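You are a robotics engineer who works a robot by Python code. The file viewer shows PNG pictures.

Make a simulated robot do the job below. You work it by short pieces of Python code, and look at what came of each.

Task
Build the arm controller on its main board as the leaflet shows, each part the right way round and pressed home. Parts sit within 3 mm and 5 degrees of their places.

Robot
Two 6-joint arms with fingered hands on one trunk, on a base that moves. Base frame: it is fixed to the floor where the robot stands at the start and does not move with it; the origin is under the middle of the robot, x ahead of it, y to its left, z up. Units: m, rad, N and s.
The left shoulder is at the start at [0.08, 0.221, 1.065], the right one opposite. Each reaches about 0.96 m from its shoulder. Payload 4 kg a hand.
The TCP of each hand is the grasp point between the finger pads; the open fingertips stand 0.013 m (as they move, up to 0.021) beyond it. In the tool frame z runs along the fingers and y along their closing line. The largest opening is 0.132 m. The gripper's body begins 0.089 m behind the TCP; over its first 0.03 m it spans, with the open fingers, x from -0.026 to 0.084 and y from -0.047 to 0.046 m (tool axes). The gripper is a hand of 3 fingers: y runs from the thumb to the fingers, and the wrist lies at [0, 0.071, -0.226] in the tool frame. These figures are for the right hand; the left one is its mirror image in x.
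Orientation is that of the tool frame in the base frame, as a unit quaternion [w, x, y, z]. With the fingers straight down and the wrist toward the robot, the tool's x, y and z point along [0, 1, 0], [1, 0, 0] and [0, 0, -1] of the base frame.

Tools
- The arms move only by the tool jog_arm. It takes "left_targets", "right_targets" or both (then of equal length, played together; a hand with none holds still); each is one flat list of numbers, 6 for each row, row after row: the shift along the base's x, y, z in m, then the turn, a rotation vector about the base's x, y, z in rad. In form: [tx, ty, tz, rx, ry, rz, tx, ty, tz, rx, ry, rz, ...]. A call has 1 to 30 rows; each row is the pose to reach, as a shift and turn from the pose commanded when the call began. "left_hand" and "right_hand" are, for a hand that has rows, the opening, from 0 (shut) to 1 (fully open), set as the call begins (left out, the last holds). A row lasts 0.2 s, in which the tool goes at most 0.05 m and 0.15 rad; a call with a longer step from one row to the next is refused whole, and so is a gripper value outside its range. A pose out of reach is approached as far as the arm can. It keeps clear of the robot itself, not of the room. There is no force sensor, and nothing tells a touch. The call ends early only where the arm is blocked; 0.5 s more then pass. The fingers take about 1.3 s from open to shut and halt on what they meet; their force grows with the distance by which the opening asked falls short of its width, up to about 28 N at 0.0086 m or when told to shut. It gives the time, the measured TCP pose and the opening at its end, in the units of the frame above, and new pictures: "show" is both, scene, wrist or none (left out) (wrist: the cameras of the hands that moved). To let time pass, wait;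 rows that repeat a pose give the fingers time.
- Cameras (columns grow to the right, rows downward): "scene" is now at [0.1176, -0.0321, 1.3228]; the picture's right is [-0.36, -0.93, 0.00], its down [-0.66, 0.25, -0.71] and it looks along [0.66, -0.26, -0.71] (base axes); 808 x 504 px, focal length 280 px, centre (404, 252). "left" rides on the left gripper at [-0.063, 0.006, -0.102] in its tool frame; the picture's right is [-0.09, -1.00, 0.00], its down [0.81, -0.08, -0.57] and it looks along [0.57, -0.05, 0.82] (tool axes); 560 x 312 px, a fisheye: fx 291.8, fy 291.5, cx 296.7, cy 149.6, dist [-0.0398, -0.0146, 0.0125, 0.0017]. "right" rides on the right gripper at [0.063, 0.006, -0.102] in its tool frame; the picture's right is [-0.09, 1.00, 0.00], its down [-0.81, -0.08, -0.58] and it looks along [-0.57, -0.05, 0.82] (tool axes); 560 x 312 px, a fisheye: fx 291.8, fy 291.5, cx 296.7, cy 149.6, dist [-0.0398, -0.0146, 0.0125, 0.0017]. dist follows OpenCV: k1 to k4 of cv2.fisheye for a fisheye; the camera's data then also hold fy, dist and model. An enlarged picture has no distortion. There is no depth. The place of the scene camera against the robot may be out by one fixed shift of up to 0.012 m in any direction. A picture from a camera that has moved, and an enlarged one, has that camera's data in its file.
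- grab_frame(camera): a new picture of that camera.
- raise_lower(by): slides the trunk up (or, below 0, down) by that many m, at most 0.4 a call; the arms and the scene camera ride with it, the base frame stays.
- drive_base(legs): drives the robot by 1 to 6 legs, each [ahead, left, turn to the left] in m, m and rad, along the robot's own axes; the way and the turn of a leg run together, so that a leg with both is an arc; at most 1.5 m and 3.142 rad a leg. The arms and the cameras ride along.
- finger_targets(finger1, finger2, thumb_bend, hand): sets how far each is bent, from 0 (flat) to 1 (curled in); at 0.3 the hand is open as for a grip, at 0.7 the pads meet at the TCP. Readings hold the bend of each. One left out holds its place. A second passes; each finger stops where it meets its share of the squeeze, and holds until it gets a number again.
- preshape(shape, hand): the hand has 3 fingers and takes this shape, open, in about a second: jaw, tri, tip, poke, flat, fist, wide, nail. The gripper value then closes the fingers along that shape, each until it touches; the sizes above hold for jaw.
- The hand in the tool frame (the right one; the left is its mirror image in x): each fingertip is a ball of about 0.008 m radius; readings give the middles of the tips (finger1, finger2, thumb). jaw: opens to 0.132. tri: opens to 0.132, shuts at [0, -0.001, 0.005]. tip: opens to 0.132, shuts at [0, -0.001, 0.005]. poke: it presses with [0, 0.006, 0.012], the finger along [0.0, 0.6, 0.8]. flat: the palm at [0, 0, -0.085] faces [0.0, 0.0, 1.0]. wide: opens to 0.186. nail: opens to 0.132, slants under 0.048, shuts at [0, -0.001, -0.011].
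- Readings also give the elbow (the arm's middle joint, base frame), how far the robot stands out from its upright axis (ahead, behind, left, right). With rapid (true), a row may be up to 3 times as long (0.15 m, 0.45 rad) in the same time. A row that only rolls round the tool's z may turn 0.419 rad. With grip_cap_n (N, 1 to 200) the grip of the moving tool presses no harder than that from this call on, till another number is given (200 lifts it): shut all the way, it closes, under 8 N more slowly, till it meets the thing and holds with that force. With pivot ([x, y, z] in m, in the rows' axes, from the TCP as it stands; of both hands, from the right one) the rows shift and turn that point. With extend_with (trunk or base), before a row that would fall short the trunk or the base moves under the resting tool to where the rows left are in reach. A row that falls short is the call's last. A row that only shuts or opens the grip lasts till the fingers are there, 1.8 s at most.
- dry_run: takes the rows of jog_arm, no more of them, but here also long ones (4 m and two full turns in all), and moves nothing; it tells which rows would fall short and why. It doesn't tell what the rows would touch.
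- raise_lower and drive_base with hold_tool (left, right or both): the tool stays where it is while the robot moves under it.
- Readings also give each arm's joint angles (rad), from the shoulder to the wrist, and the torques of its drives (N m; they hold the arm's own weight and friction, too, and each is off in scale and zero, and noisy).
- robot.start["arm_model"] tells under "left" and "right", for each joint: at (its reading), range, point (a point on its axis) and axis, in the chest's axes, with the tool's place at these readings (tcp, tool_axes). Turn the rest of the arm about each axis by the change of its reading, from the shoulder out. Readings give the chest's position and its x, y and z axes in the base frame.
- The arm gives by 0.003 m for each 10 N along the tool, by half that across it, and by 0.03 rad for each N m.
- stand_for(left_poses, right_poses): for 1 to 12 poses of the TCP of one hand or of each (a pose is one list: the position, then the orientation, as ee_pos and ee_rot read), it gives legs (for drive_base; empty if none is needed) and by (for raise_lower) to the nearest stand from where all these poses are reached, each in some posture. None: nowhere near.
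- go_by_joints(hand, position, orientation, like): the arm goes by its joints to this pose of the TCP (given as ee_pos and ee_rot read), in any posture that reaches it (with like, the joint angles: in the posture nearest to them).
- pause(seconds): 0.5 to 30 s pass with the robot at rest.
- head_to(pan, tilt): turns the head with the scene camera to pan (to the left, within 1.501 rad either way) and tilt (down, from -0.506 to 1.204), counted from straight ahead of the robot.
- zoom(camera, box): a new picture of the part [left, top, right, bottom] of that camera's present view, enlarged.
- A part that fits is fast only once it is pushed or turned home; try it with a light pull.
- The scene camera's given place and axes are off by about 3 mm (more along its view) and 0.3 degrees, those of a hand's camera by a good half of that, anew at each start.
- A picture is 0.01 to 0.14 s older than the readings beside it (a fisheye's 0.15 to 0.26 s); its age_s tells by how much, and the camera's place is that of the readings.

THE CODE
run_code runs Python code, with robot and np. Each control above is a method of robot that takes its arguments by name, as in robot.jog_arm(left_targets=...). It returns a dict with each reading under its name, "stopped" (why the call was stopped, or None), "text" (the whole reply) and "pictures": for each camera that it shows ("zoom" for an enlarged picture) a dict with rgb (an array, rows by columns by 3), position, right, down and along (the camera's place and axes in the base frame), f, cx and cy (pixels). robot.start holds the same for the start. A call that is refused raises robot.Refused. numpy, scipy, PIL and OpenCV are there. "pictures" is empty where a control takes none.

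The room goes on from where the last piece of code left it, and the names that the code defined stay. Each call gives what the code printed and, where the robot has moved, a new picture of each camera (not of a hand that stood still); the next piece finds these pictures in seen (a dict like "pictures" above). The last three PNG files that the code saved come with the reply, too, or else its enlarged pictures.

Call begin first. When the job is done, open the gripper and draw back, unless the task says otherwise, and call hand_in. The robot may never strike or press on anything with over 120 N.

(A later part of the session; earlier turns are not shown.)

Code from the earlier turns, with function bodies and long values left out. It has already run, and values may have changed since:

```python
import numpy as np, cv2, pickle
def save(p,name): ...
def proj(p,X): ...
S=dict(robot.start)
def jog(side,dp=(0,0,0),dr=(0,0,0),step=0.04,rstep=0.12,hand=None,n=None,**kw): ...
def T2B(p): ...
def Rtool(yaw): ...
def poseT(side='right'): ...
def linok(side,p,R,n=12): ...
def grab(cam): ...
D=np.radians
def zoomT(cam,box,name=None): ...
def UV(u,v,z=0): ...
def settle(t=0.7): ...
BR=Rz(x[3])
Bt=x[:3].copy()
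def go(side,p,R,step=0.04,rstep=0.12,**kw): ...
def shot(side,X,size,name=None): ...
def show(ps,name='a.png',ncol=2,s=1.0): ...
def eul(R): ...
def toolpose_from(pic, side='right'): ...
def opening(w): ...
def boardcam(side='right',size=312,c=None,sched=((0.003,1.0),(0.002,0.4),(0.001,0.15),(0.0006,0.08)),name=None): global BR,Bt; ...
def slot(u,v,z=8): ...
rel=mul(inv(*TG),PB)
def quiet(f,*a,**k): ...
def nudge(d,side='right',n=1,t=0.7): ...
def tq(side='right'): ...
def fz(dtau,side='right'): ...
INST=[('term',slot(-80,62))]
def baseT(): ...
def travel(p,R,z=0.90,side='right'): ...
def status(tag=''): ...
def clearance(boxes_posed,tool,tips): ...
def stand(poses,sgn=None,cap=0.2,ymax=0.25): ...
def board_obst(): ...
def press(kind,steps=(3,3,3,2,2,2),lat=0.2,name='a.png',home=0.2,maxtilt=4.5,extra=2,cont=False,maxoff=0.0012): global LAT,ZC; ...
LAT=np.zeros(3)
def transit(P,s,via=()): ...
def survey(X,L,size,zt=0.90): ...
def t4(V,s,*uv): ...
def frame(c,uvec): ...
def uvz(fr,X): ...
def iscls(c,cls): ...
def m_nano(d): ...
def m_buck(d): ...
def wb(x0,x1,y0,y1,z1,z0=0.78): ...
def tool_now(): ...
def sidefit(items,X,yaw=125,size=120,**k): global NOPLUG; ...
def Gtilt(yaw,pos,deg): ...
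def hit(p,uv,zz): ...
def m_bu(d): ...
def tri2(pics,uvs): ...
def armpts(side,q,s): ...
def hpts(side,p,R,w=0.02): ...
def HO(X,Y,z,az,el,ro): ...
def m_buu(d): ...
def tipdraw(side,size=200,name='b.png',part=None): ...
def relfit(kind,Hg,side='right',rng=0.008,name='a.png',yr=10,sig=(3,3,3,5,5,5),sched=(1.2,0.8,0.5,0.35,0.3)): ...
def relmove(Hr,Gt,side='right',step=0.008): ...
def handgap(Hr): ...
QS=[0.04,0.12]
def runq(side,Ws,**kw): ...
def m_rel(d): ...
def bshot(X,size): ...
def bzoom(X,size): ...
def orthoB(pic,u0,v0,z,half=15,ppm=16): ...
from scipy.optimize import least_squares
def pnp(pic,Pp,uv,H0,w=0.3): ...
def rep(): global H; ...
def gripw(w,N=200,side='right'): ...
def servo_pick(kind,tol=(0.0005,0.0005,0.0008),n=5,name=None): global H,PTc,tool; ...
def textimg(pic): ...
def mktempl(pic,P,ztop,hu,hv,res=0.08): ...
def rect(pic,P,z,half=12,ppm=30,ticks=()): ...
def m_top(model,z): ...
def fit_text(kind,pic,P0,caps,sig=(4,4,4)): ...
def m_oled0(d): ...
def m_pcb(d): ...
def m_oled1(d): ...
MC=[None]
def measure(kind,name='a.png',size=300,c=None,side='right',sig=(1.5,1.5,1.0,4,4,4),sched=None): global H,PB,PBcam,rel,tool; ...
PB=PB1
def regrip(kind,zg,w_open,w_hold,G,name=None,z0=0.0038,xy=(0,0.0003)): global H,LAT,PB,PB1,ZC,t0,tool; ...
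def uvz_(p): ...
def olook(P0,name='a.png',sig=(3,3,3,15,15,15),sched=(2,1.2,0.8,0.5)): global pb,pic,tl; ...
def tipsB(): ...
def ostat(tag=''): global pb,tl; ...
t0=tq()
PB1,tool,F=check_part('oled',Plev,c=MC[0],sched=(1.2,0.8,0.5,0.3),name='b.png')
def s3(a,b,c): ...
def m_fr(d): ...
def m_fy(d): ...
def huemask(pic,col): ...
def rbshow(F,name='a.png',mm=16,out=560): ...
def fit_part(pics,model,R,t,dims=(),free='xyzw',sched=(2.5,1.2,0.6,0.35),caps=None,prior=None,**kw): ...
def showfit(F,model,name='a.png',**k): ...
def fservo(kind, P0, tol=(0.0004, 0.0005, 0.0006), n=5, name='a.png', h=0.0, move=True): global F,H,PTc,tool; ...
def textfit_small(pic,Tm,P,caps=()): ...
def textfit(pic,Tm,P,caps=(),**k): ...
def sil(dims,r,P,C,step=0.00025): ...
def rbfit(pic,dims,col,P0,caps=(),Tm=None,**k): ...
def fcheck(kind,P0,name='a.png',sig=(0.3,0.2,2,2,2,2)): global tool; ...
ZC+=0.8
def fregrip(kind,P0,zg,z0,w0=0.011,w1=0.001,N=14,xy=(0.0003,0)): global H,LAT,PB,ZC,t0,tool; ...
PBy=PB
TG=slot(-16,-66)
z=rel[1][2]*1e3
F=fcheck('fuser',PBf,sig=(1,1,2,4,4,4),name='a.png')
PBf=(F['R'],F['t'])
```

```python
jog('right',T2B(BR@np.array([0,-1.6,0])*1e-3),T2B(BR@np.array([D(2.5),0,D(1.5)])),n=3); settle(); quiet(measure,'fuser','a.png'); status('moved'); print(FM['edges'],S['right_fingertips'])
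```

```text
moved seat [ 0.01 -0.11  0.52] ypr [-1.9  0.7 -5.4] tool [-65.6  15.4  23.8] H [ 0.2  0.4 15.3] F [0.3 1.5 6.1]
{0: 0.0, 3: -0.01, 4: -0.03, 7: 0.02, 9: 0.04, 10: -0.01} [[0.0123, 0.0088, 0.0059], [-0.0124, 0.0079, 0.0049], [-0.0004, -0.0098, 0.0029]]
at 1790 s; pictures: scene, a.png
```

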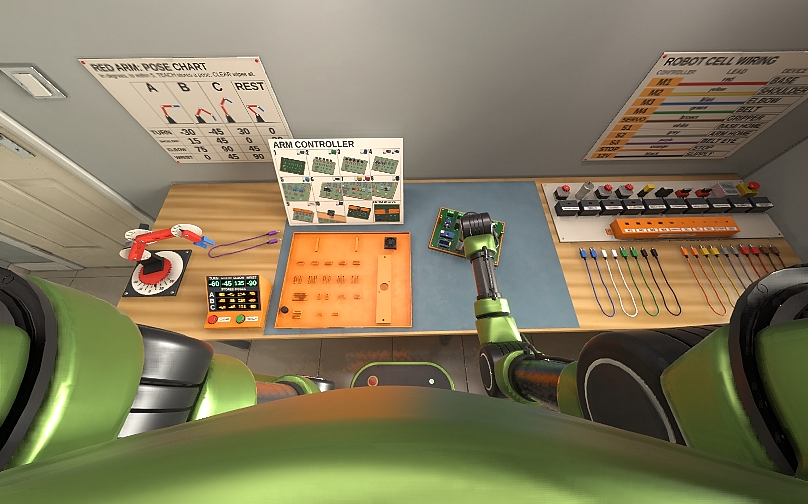

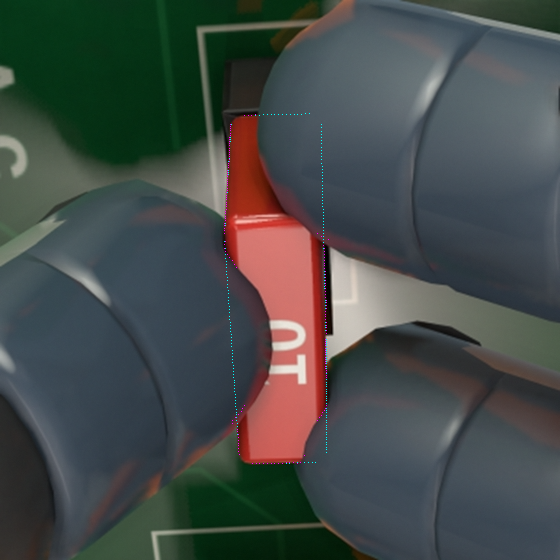

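```python
nudge((0,-0.7,0)); ok=press('fuser',steps=(2.5,2.5),lat=0.05,home=-9,name='b.png',maxtilt=7.5,cont=True); PBf=PB; print(S['right_fingertips'])
z=rel[1][2]*1e3; nudge(-LAT+[0,0,z-ZC-4.5],n=4); fcheck('fuser',PBf,name=None)
gripw(0.009,N=14); nudge((-0.5,0,22),n=4); F=fcheck('fuser',(TG[0],TG[1]),sig=(1,1,2,4,4,4),name='a.png'); PBf=(F['R'],F['t'])
```

```text
cmd -7.1 seat [0.18 0.09 0.05] ypr [-2.   0.7 -3.8] tool [-65.5  15.1  23.1] H [-0.3  0.3 15.1] F [0.6 2.3 8.5]
cmd -9.6 seat [-0.01 -0.06  0.21] ypr [-2.5  1.  -4.2] tool [-65.6  14.9  22.5] H [-0.4  0.4 14.3] F [ 0.3  1.9 12.1]
[[0.0113, 0.008, 0.0038], [-0.0127, 0.0077, 0.0043], [-0.0004, -0.0098, 0.0029]]
seat [ 0.08 -0.04  0.03] [-3.1  1.5 -4.8] top [ 0.5   1.08 13.53] {0: 0.05, 3: -0.0, 4: -0.04, 7: 0.0, 9: 0.05, 10: -0.01} tool [-65.4  14.9  23. ] F [0.7 3.3 5.6]
asked 9.0 reads 7.7 [[11.5, 10.1, 4.5], [-12.3, 9.6, 5.5], [-0.2, -11.3, 3.2]]
seat [0.17 0.32 0.09] [-3.  -0.  -0.5] top [ 0.17  0.42 13.64] {0: -0.01, 3: -0.01, 5: -0.11, 7: 0.01, 8: -0.04, 10: 0.0} tool [-66.   14.   42.5] F [1.6 1.6 2.8]
at 1799 s; pictures: scene, right, a.png
```

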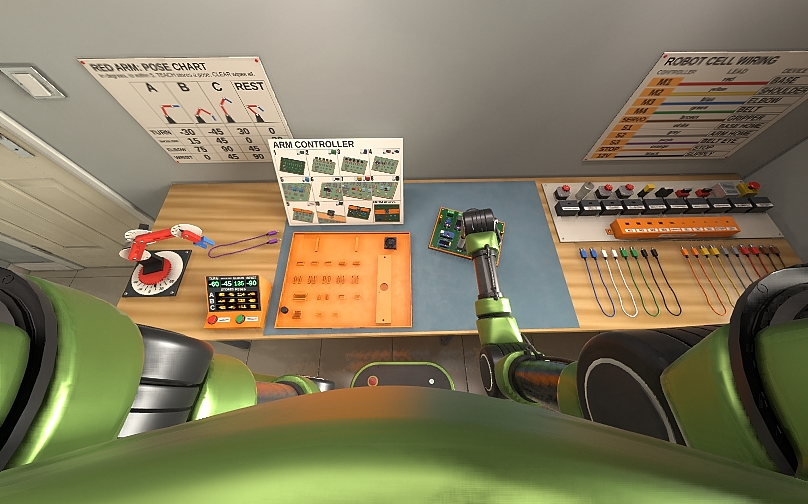

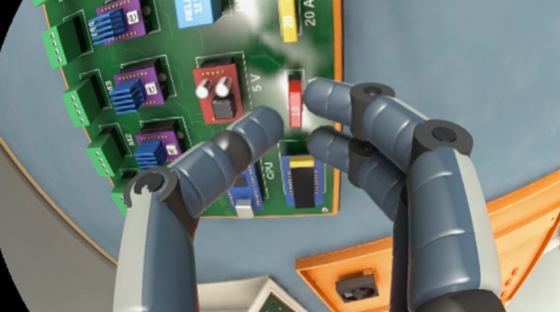

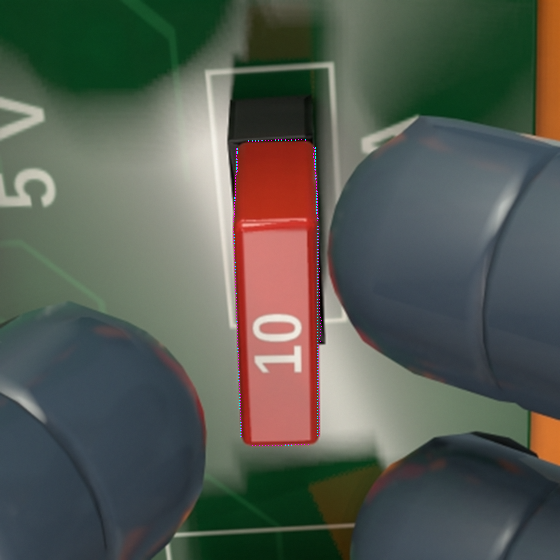

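```python
import inspect
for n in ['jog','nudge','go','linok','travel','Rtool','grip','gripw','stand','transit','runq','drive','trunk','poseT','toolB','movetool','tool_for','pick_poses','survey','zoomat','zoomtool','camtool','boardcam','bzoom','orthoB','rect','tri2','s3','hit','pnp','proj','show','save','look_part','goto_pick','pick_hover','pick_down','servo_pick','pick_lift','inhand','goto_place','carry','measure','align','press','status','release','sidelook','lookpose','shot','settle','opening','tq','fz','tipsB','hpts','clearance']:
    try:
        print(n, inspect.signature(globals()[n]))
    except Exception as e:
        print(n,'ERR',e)
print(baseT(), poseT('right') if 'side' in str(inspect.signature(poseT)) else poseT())
```

```text
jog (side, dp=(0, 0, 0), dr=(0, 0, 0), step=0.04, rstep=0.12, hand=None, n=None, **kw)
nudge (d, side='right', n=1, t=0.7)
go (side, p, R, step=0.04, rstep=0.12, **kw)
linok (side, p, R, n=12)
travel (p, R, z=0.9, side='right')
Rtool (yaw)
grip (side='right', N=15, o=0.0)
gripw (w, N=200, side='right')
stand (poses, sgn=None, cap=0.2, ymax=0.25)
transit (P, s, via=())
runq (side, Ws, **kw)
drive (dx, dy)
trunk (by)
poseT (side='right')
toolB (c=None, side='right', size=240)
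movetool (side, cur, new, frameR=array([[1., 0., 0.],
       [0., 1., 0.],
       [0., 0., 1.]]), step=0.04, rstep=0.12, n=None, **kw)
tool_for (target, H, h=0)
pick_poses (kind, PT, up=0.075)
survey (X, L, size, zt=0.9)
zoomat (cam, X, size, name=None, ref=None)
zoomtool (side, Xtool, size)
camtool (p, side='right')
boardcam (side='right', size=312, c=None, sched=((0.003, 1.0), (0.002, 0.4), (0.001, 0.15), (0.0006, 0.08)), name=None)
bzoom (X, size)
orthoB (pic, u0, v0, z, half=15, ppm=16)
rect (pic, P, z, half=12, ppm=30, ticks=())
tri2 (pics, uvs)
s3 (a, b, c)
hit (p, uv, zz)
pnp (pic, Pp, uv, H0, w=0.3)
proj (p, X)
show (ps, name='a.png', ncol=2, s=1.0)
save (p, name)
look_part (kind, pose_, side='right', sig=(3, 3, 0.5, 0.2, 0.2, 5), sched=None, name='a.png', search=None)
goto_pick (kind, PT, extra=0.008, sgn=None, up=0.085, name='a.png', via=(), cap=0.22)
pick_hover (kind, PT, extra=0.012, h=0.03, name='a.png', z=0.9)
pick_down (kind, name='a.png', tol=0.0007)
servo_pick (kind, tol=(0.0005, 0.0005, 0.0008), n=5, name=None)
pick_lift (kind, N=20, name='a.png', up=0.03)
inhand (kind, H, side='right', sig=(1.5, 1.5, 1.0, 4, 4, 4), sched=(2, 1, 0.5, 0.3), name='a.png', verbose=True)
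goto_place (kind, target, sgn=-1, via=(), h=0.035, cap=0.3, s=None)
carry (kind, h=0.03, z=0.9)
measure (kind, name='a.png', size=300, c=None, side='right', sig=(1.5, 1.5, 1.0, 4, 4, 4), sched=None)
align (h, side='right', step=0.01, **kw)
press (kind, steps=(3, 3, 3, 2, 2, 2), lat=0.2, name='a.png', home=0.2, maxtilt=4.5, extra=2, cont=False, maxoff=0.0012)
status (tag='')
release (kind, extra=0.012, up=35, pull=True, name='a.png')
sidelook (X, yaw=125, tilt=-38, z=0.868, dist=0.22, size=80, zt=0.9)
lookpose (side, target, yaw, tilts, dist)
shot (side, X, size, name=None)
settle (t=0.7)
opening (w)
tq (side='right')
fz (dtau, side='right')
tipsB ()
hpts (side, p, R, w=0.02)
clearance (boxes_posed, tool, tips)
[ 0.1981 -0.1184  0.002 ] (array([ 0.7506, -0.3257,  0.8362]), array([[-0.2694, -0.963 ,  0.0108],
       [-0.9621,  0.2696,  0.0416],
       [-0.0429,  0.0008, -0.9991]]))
at 1799 s; pictures: none, as the robot has not moved
```

```python
p,R=poseT()
jog('right',hand=opening(0.03),grip_cap_n=200)
go('right',[p[0],p[1],0.91],R,step=0.02); settle()
print(poseT())
g=grab('scene'); 
print(g['position'],g['along'])
show([g],'a.png',ncol=1,s=1.5)
```

```text
(array([ 0.7497, -0.3252,  0.9111]), array([[-0.2694, -0.963 ,  0.0108],
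       [-0.9621,  0.2696,  0.0416],
       [-0.0429,  0.0008, -0.9991]]))
[ 0.2995 -0.1209  1.6621] [ 0.455  -0.0003 -0.8905]
at 1802 s; pictures: scene, right, a.png
```

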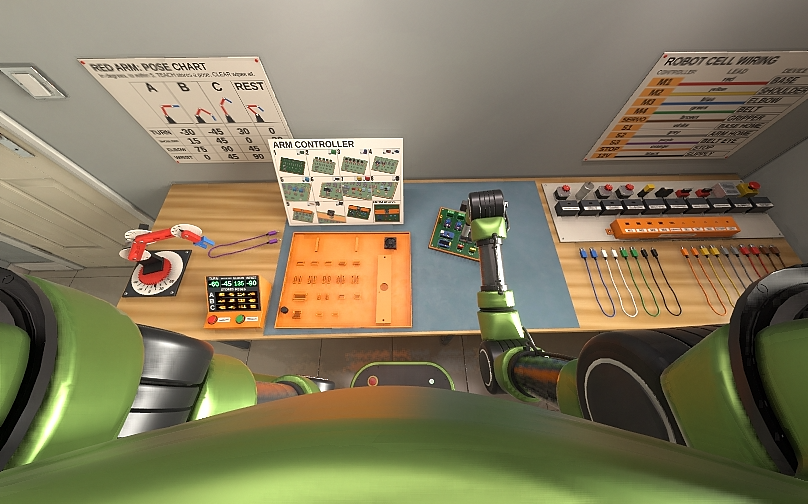

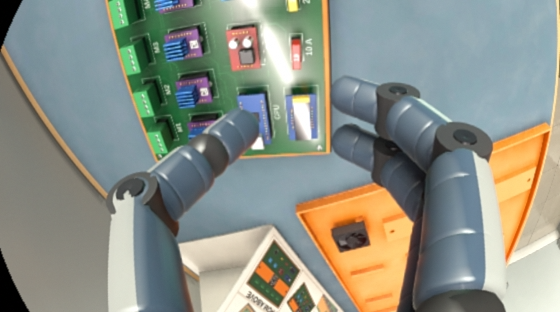

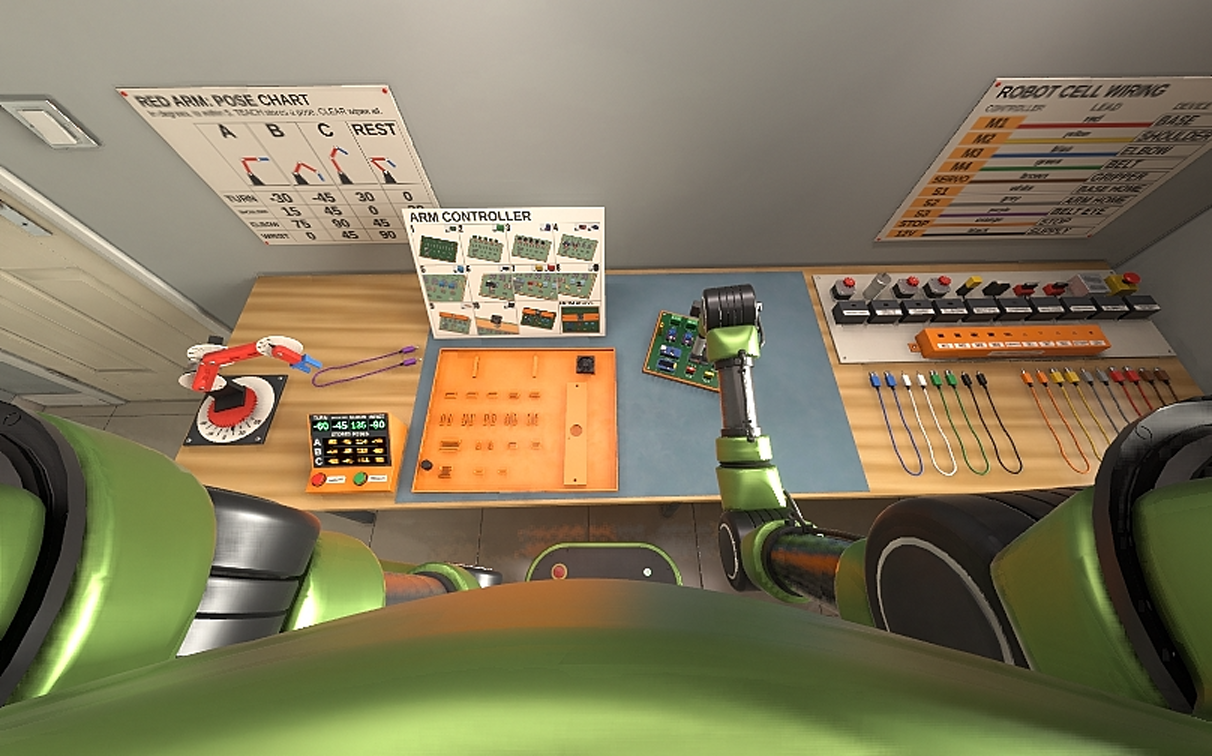

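```python
z1=robot.zoom(camera='scene',box=[368,172,408,200])['pictures']['zoom']
z2=robot.zoom(camera='scene',box=[284,198,348,228])['pictures']['zoom']
z3=robot.zoom(camera='scene',box=[342,198,406,228])['pictures']['zoom']
z4=robot.zoom(camera='scene',box=[262,292,312,330])['pictures']['zoom']
for z in (z1,z2,z3,z4): print(z['rgb'].shape)
def fitw(im,w=800): return cv2.resize(im.astype(np.uint8),(w,int(im.shape[0]*w/im.shape[1])),interpolation=cv2.INTER_CUBIC)
save(np.vstack([fitw(z1['rgb']),fitw(z4['rgb'])]),'a.png')
save(np.vstack([fitw(z2['rgb'],1000),fitw(z3['rgb'],1000)]),'b.png')
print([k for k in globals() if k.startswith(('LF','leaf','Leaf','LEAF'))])
import os; print([f for f in os.listdir('.') if f.endswith('.png')])
```

```text
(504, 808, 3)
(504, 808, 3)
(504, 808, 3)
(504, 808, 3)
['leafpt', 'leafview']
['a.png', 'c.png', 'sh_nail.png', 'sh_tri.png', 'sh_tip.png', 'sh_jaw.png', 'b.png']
at 1802 s; pictures: a.png, b.png
```

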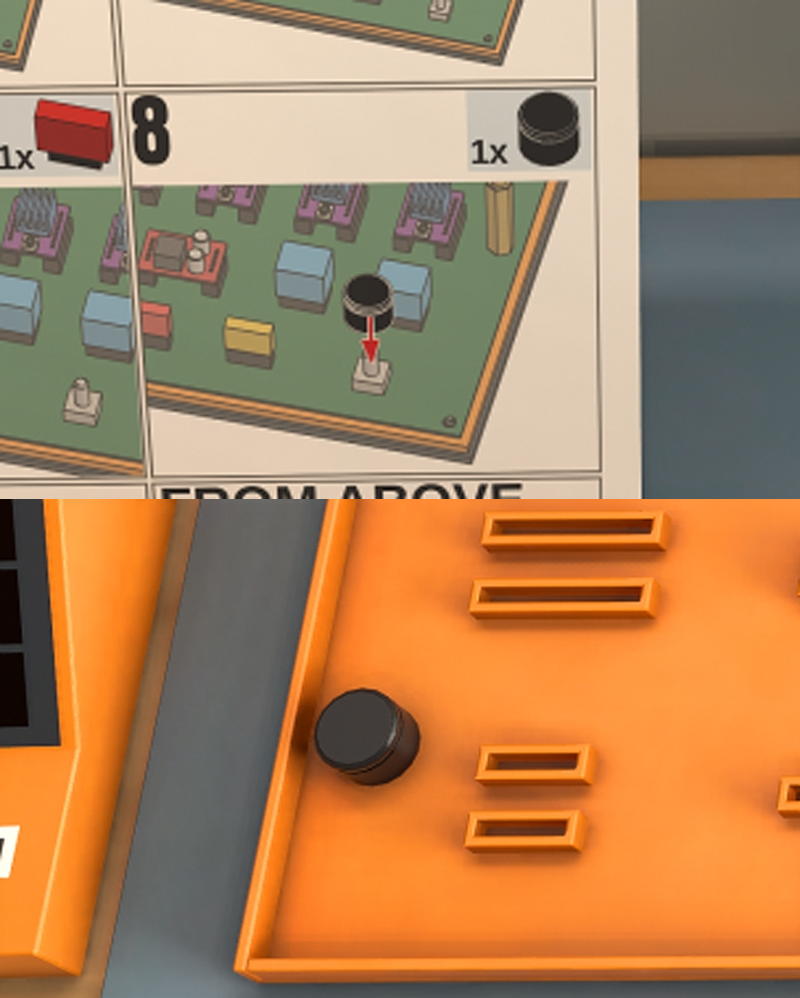

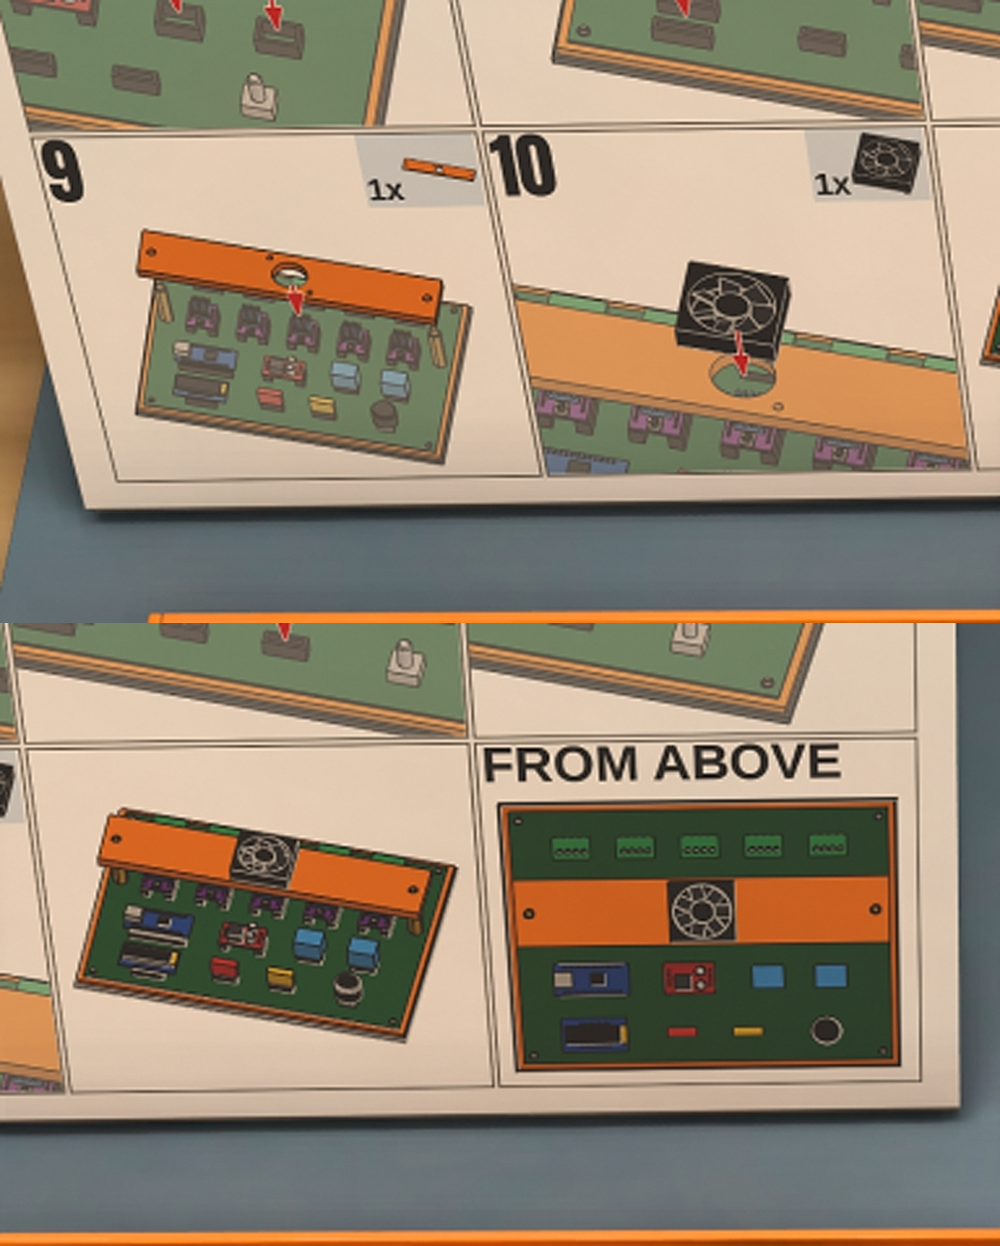

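```python
jog('right',hand=opening(0.07))
TG=slot(76,-66,0)
Xe=BR@UV(76,-66,65)+Bt
R=BR@Rtool(D(180))
print(eul(BR), linok('right',[Xe[0],Xe[1],0.91],R))
travel(Xe,R,z=0.905); settle()
pb,_=boardcam('right',300,UV(50,-40,0),name='b.png'); tl=toolpose_from(pb); print(uvz_(tl[1]),uvz_(pb['position']))
E1=bzoom(UV(76,-66,10),70)
show([E1,bzoom(UV(108,18,40),70)],'a.png',ncol=2,s=1.0)
```

```text
[-17.1638   0.       0.    ] 0.032623876917180716
board: n 701 inl 635 res 0.028 shift mm [-0.2  0.4  1. ] rot [ 0.05 -0.05 -0.02]
(np.float64(75.3), np.float64(-66.5), np.float64(64.9)) (np.float64(136.5), np.float64(-73.4), np.float64(165.2))
at 1806 s; pictures: scene, right, b.png, a.png
```

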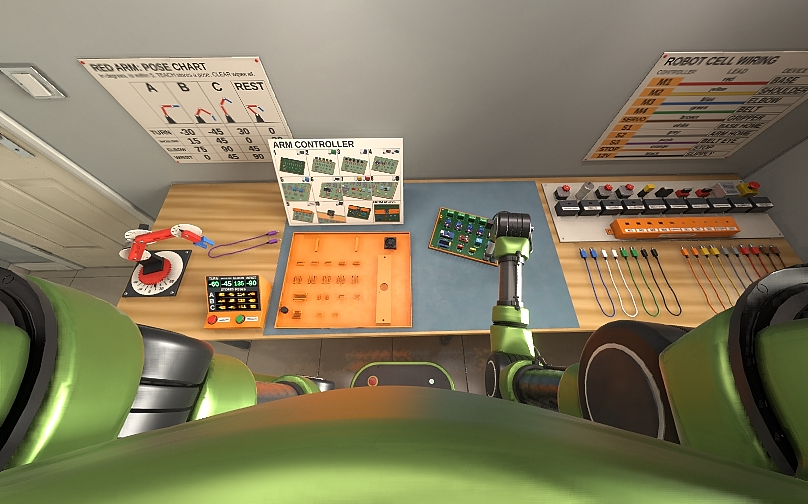

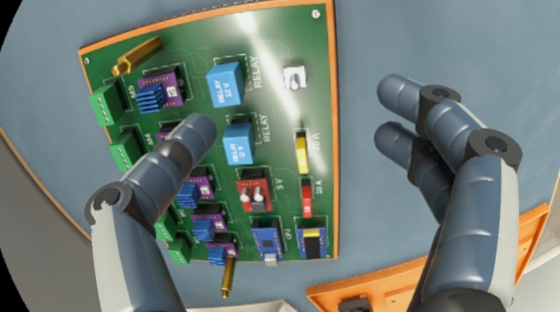

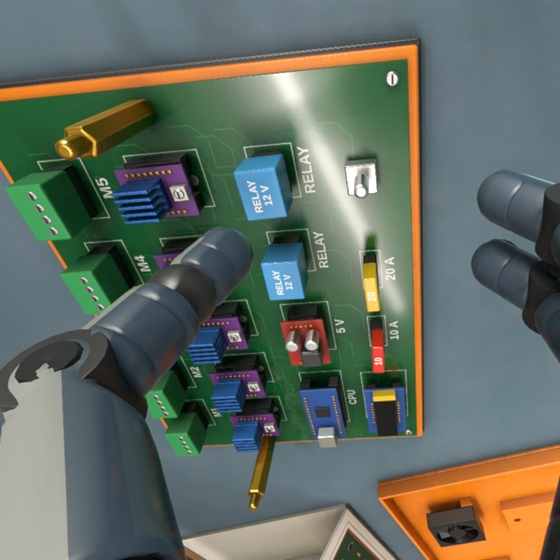

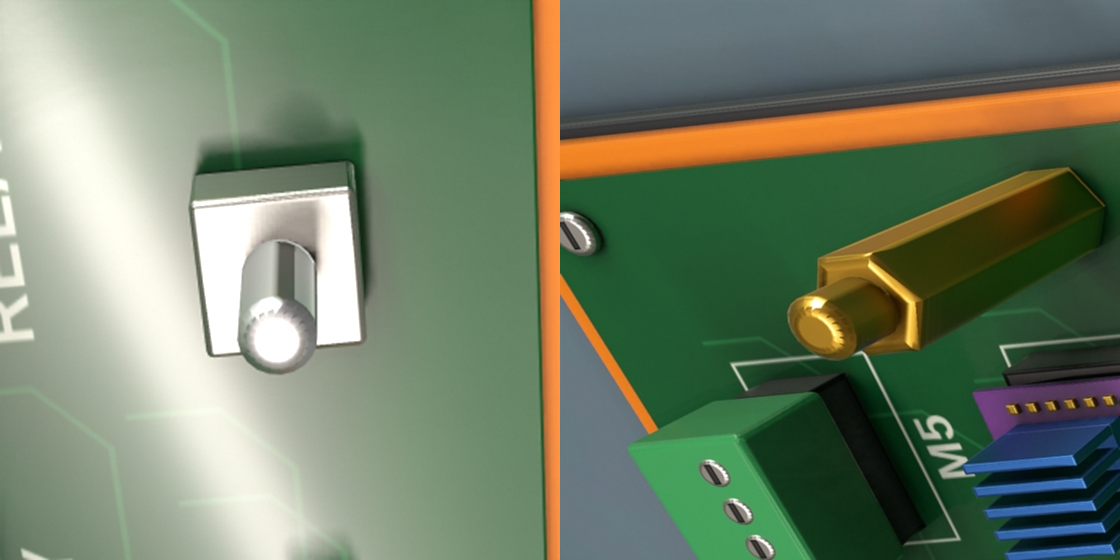

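```python
P1=bzoom(UV(108,18,40),70)
for z in (6,6.5,7,7.5): print(z,[uvz_(hit(E1,uv,z*1e-3)) for uv in [(192,208),(355,193),(364,342),(210,356)]])
for z in (17,18,19,20,21): print(z,uvz_(hit(E1,(277,339),z*1e-3)))
for z in (50,51,52,53): print(z,uvz_(hit(P1,(257,329),z*1e-3)))
def circ(pic,c,r,R=np.eye(3),n=48):
    a=np.linspace(0,2*np.pi,n,endpoint=False); return proj(pic,(np.stack([r*np.cos(a),r*np.sin(a),0*a],1))@R.T+c)
def drawc(pic,L,s=2,g=1.0):
    im=(255*(pic['rgb']/255.)**g).astype(np.uint8); im=cv2.resize(im,None,fx=s,fy=s,interpolation=cv2.INTER_CUBIC)
    for l in L:
        for q in circ(pic,*l[:2],*(l[2:3])): cv2.circle(im,(int(round((q[0]+0.5)*s-0.5)),int(round((q[1]+0.5)*s-0.5))),1,(255,0,0),-1)
    return im
a=drawc(E1,[(UV(76,-66,7),0.003),(UV(76,-66,18),0.003),(UV(76,-66,19),0.002)])[300:850,300:850]
b=drawc(P1,[(UV(108,18,44),0.0025),(UV(108,18,44),0.0045),(UV(108,18,51),0.0025),(UV(108,18,52),0.0015)])[350:900,350:900]
show([a,b],'a.png')
```

```text
6 [(np.float64(81.7), np.float64(-59.6), np.float64(6.0)), (np.float64(81.8), np.float64(-72.3), np.float64(6.0)), (np.float64(69.5), np.float64(-72.1), np.float64(6.0)), (np.float64(69.4), np.float64(-59.6), np.float64(6.0))]
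6.5 [(np.float64(81.9), np.float64(-59.7), np.float64(6.5)), (np.float64(81.9), np.float64(-72.3), np.float64(6.5)), (np.float64(69.7), np.float64(-72.1), np.float64(6.5)), (np.float64(69.7), np.float64(-59.7), np.float64(6.5))]
7 [(np.float64(82.1), np.float64(-59.7), np.float64(7.0)), (np.float64(82.1), np.float64(-72.3), np.float64(7.0)), (np.float64(69.9), np.float64(-72.1), np.float64(7.0)), (np.float64(69.9), np.float64(-59.7), np.float64(7.0))]
7.5 [(np.float64(82.3), np.float64(-59.7), np.float64(7.5)), (np.float64(82.3), np.float64(-72.3), np.float64(7.5)), (np.float64(70.2), np.float64(-72.1), np.float64(7.5)), (np.float64(70.1), np.float64(-59.7), np.float64(7.5))]
17 (np.float64(75.0), np.float64(-65.7), np.float64(17.0))
18 (np.float64(75.4), np.float64(-65.8), np.float64(18.0))
19 (np.float64(75.8), np.float64(-65.8), np.float64(19.0))
20 (np.float64(76.2), np.float64(-65.9), np.float64(20.0))
21 (np.float64(76.6), np.float64(-65.9), np.float64(21.0))
50 (np.float64(109.3), np.float64(17.8), np.float64(50.0))
51 (np.float64(109.5), np.float64(17.0), np.float64(51.0))
52 (np.float64(109.8), np.float64(16.2), np.float64(52.0))
53 (np.float64(110.0), np.float64(15.4), np.float64(53.0))
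at 1806 s; pictures: a.png
```

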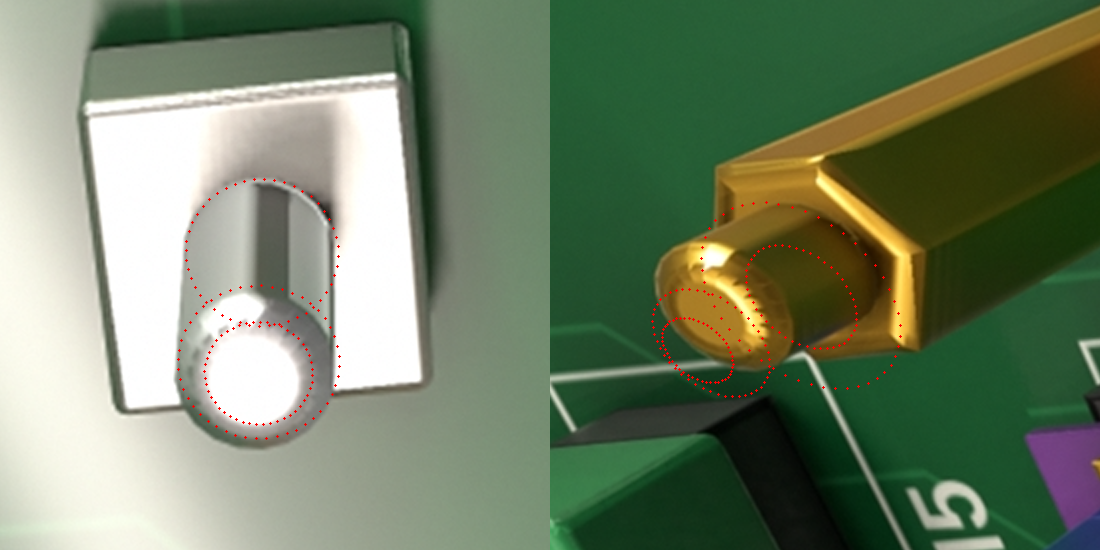

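```python
zs=zoomT('scene',[262,292,312,330])
print(hit(zs,(356*808/800,(729-499)*504/499),0.801))
K0=np.array([0.527,0.247,0.785])
p,R=poseT(); go('right',[p[0],p[1],0.905],R,step=0.02)
jog('right',hand=opening(0.05))
Rk=Rtool(D(195))
ps=[(Rk,K0+[0,0,h]) for h in (0.015,0.06,0.11)]
s=stand(ps,-1,cap=0.25); print(s)
for yw in (120,110,100,90):
    R_=BR@Rtool(D(yw)); ps2=[(R_,BR@UV(76,-66,h)+Bt) for h in (22,60,100)]
    print(yw,stand(ps2,-1,cap=0.3))
```

```text
[0.5375 0.2541 0.801 ]
[ 0.2707  0.2    -0.08    1.4   ]
120 [ 0.3743  0.2    -0.12    1.43  ]
110 [ 0.3353  0.2    -0.12    1.46  ]
100 [ 0.2977  0.2    -0.12    1.49  ]
90 [ 0.3129  0.2    -0.04    1.49  ]
at 1808 s; pictures: scene, right, 3101_zoom.png
```

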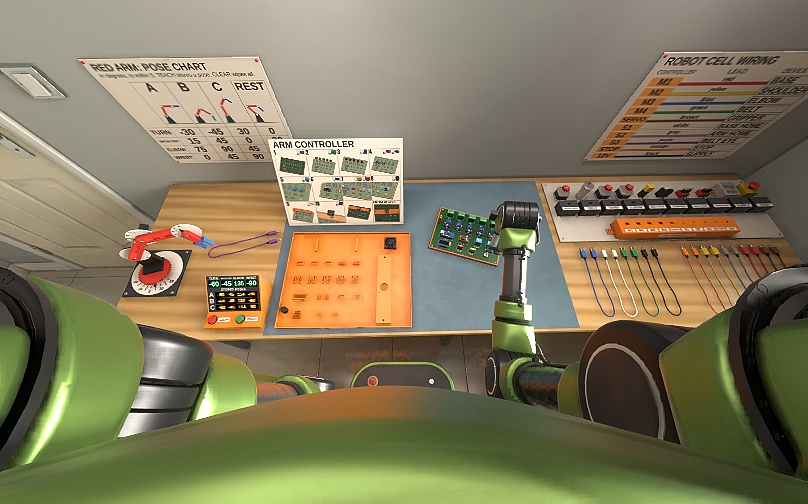

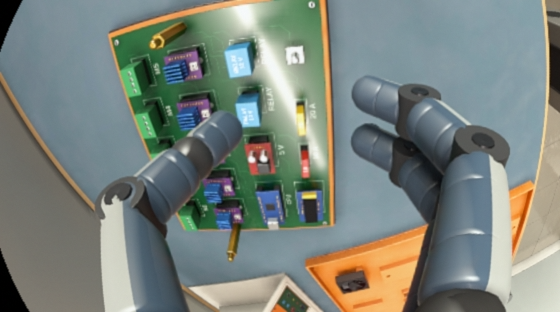

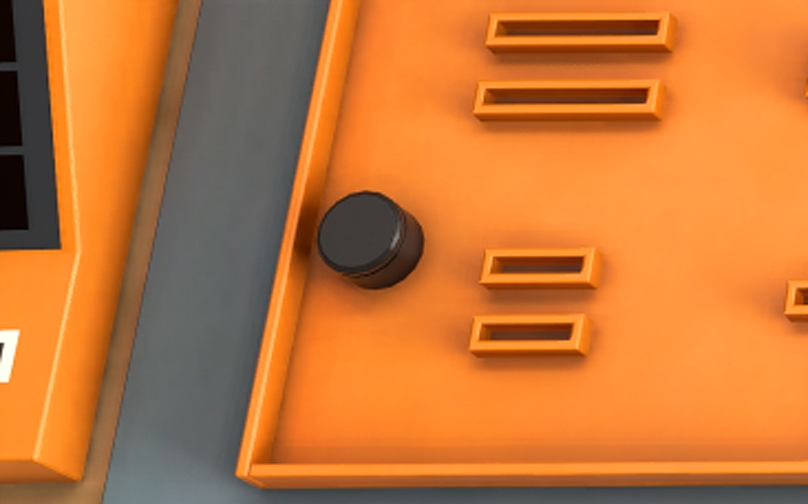

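```python
K0=np.array([0.533,0.251,0.785])
ps=[(Rk,K0+[0,0,h]) for h in (0.015,0.06,0.115)]
s=stand(ps,-1,cap=0.3); print(s)
QS[:]=[0.04,0.12]
transit(ps[-1],s[1:]); 
go('right',K0+[0,0,0.06],Rk,step=0.02); settle()
V1=shot('right',K0+[0,0,0.008],110)
show([V1],'a.png',ncol=1,s=1.6); print(poseT())
```

```text
[ 0.3021  0.2    -0.04    1.43  ]
path arm 0 0.009
(array([0.5323, 0.2519, 0.843 ]), array([[ 0.2583, -0.9661, -0.0045],
       [-0.9661, -0.2583,  0.    ],
       [-0.0012,  0.0043, -1.    ]]))
at 1816 s; pictures: scene, right, left, a.png
```

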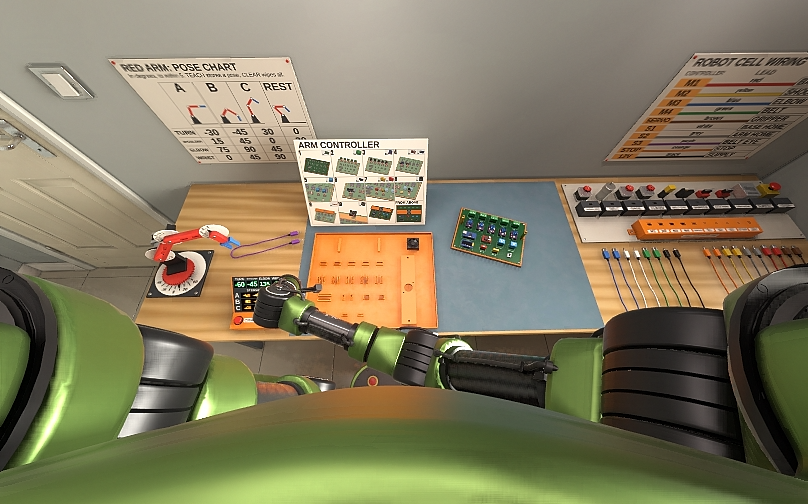

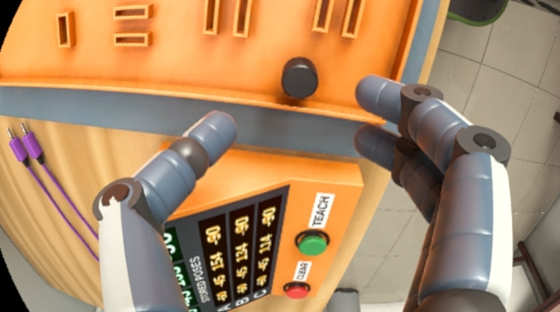

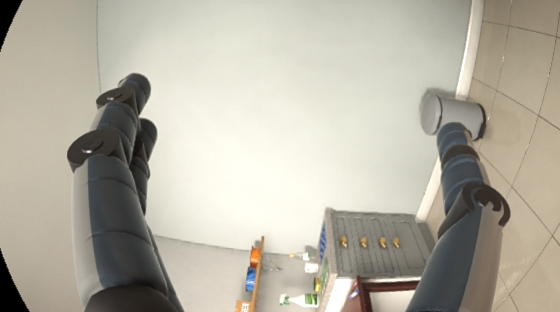

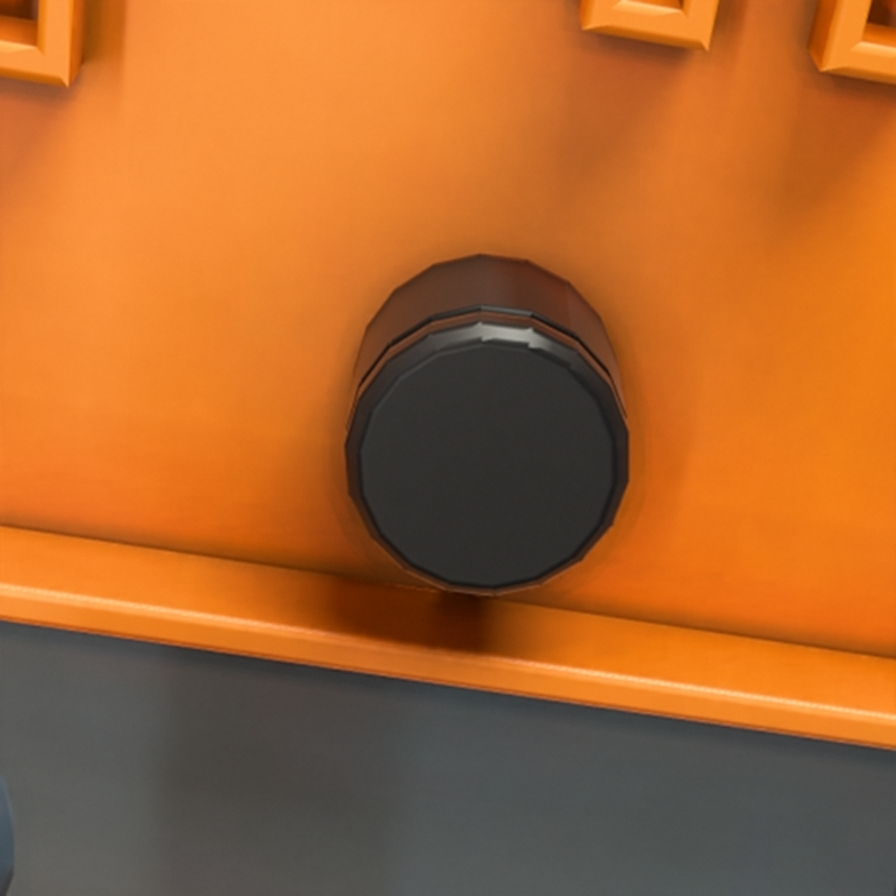

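```python
V=[V1]
for y,z_,o in [(195,0.85,0.05),(140,0.85,0.0)]:
    R=Rtool(D(y)); p=K0+o*R[:,0]; p[2]=z_
    go('right',p,R); settle(); V.append(shot('right',K0+[0,0,0.008],110))
show(V,'a.png',ncol=3,s=0.8)
```

```text
at 1821 s; pictures: scene, right, a.png
```

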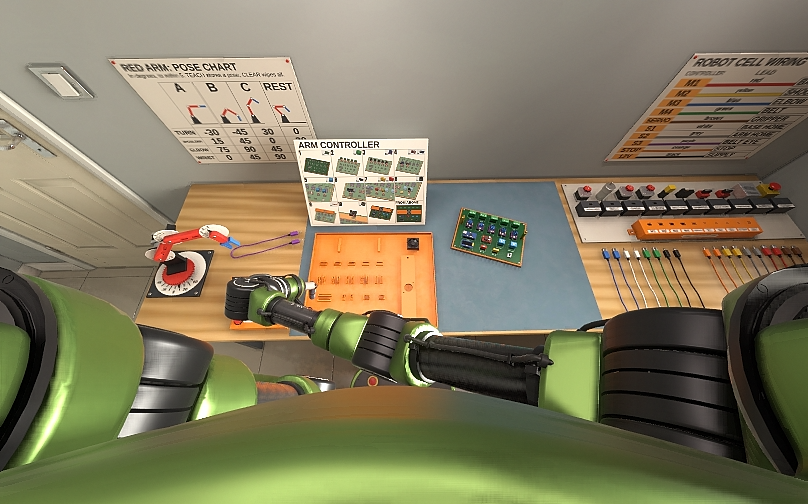

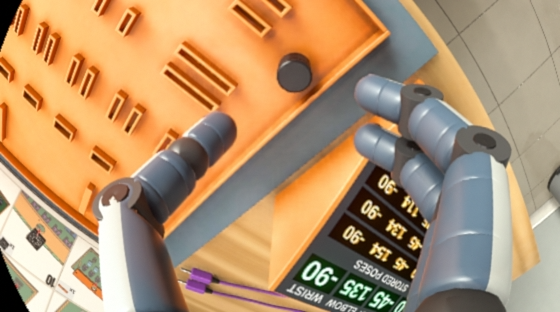

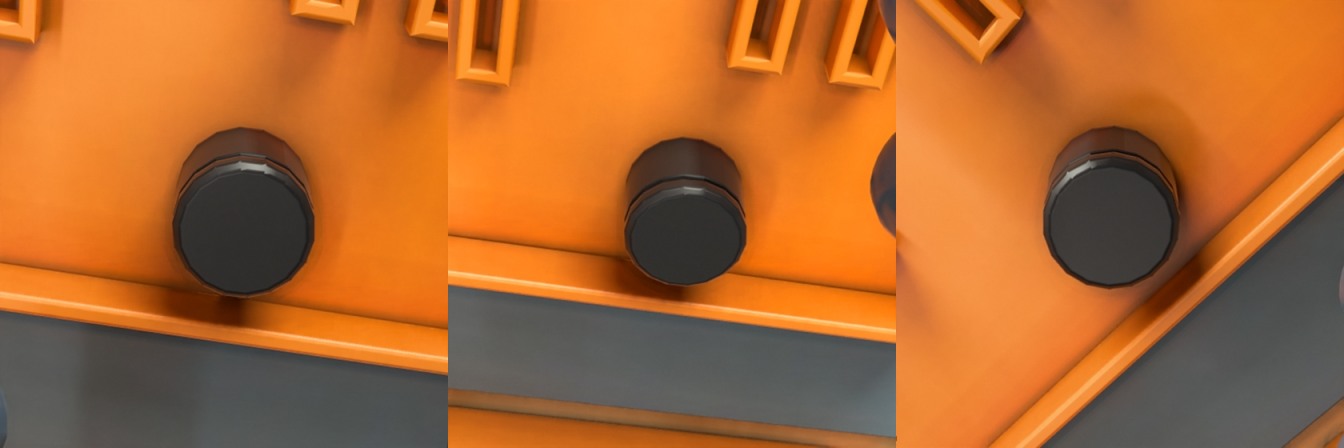

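```python
from scipy.spatial import ConvexHull
def darkcontour(pic,seed,thr=110):
    r=cv2.GaussianBlur(pic['rgb'][...,0].astype(np.float32),(0,0),0.8); r4=cv2.resize(r,None,fx=3,fy=3,interpolation=cv2.INTER_CUBIC)
    m=(r4<thr).astype(np.uint8); m=cv2.morphologyEx(m,cv2.MORPH_CLOSE,np.ones((9,9),np.uint8))
    n,lab=cv2.connectedComponents(m); k=lab[int(seed[1]*3),int(seed[0]*3)]
    c=max(cv2.findContours((lab==k).astype(np.uint8),cv2.RETR_EXTERNAL,cv2.CHAIN_APPROX_NONE)[0],key=len)[:,0]
    return ((c+0.5)/3-0.5)[::8]
def hulld(uv,pts):
    h=ConvexHull(uv); return (pts@h.equations[:,:2].T+h.equations[:,2]).max(1)
def knobpts(pic,c,r,h,ch=0.001,R=np.eye(3)):
    return np.vstack([circ(pic,c,r,R,64),circ(pic,c+R[:,2]*(h-ch),r,R,64),circ(pic,c+R[:,2]*h,r-ch,R,64)])
C=[darkcontour(v,proj(v,K0+[0,0,0.014])) for v in V]
def fres(x): return np.concatenate([hulld(knobpts(v,x[:3]*1e-3,x[3]*1e-3,x[4]*1e-3),c) for v,c in zip(V,C)])
r=least_squares(fres,np.r_[K0*1e3,10,16],loss='soft_l1',f_scale=1.0,diff_step=1e-5); print(r.x.round(2),np.median(np.abs(r.fun)))
for v,c in zip(V,C):
    rr=least_squares(lambda x:hulld(knobpts(v,np.r_[x[:2],785]*1e-3,x[2]*1e-3,x[3]*1e-3),c),np.r_[K0[:2]*1e3,10,16],loss='soft_l1',diff_step=1e-5); print(rr.x.round(2),np.median(np.abs(rr.fun)))
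x=r.x*1e-3
ims=[drawc(v,[(x[:3],x[3]),(x[:3]+[0,0,x[4]],x[3]-0.001)],g=0.6)[250:850,250:850] for v in V]
show(ims,'a.png',ncol=3,s=0.8)
print(hit(V1,(300/1.6,570/1.6),0.785),hit(V1,(700/1.6,630/1.6),0.785),hit(V1,(200/1.6,615/1.6),0.7955),hit(V1,(800/1.6,700/1.6),0.7955))
```

```text
[532.18 250.44 782.01  10.14  19.95] 6.2275884238500225
[531.67 248.88   9.43  26.06] 4.398782147619727
[533.03 248.2    9.67  20.1 ] 1.8597840115394462
[532.27 250.01  10.63  14.38] 4.0171198492138736
[0.5432 0.2664 0.785 ] [0.5109 0.2661 0.785 ] [0.5501 0.2663 0.7955] [0.5041 0.2657 0.7955]
at 1821 s; pictures: a.png
```

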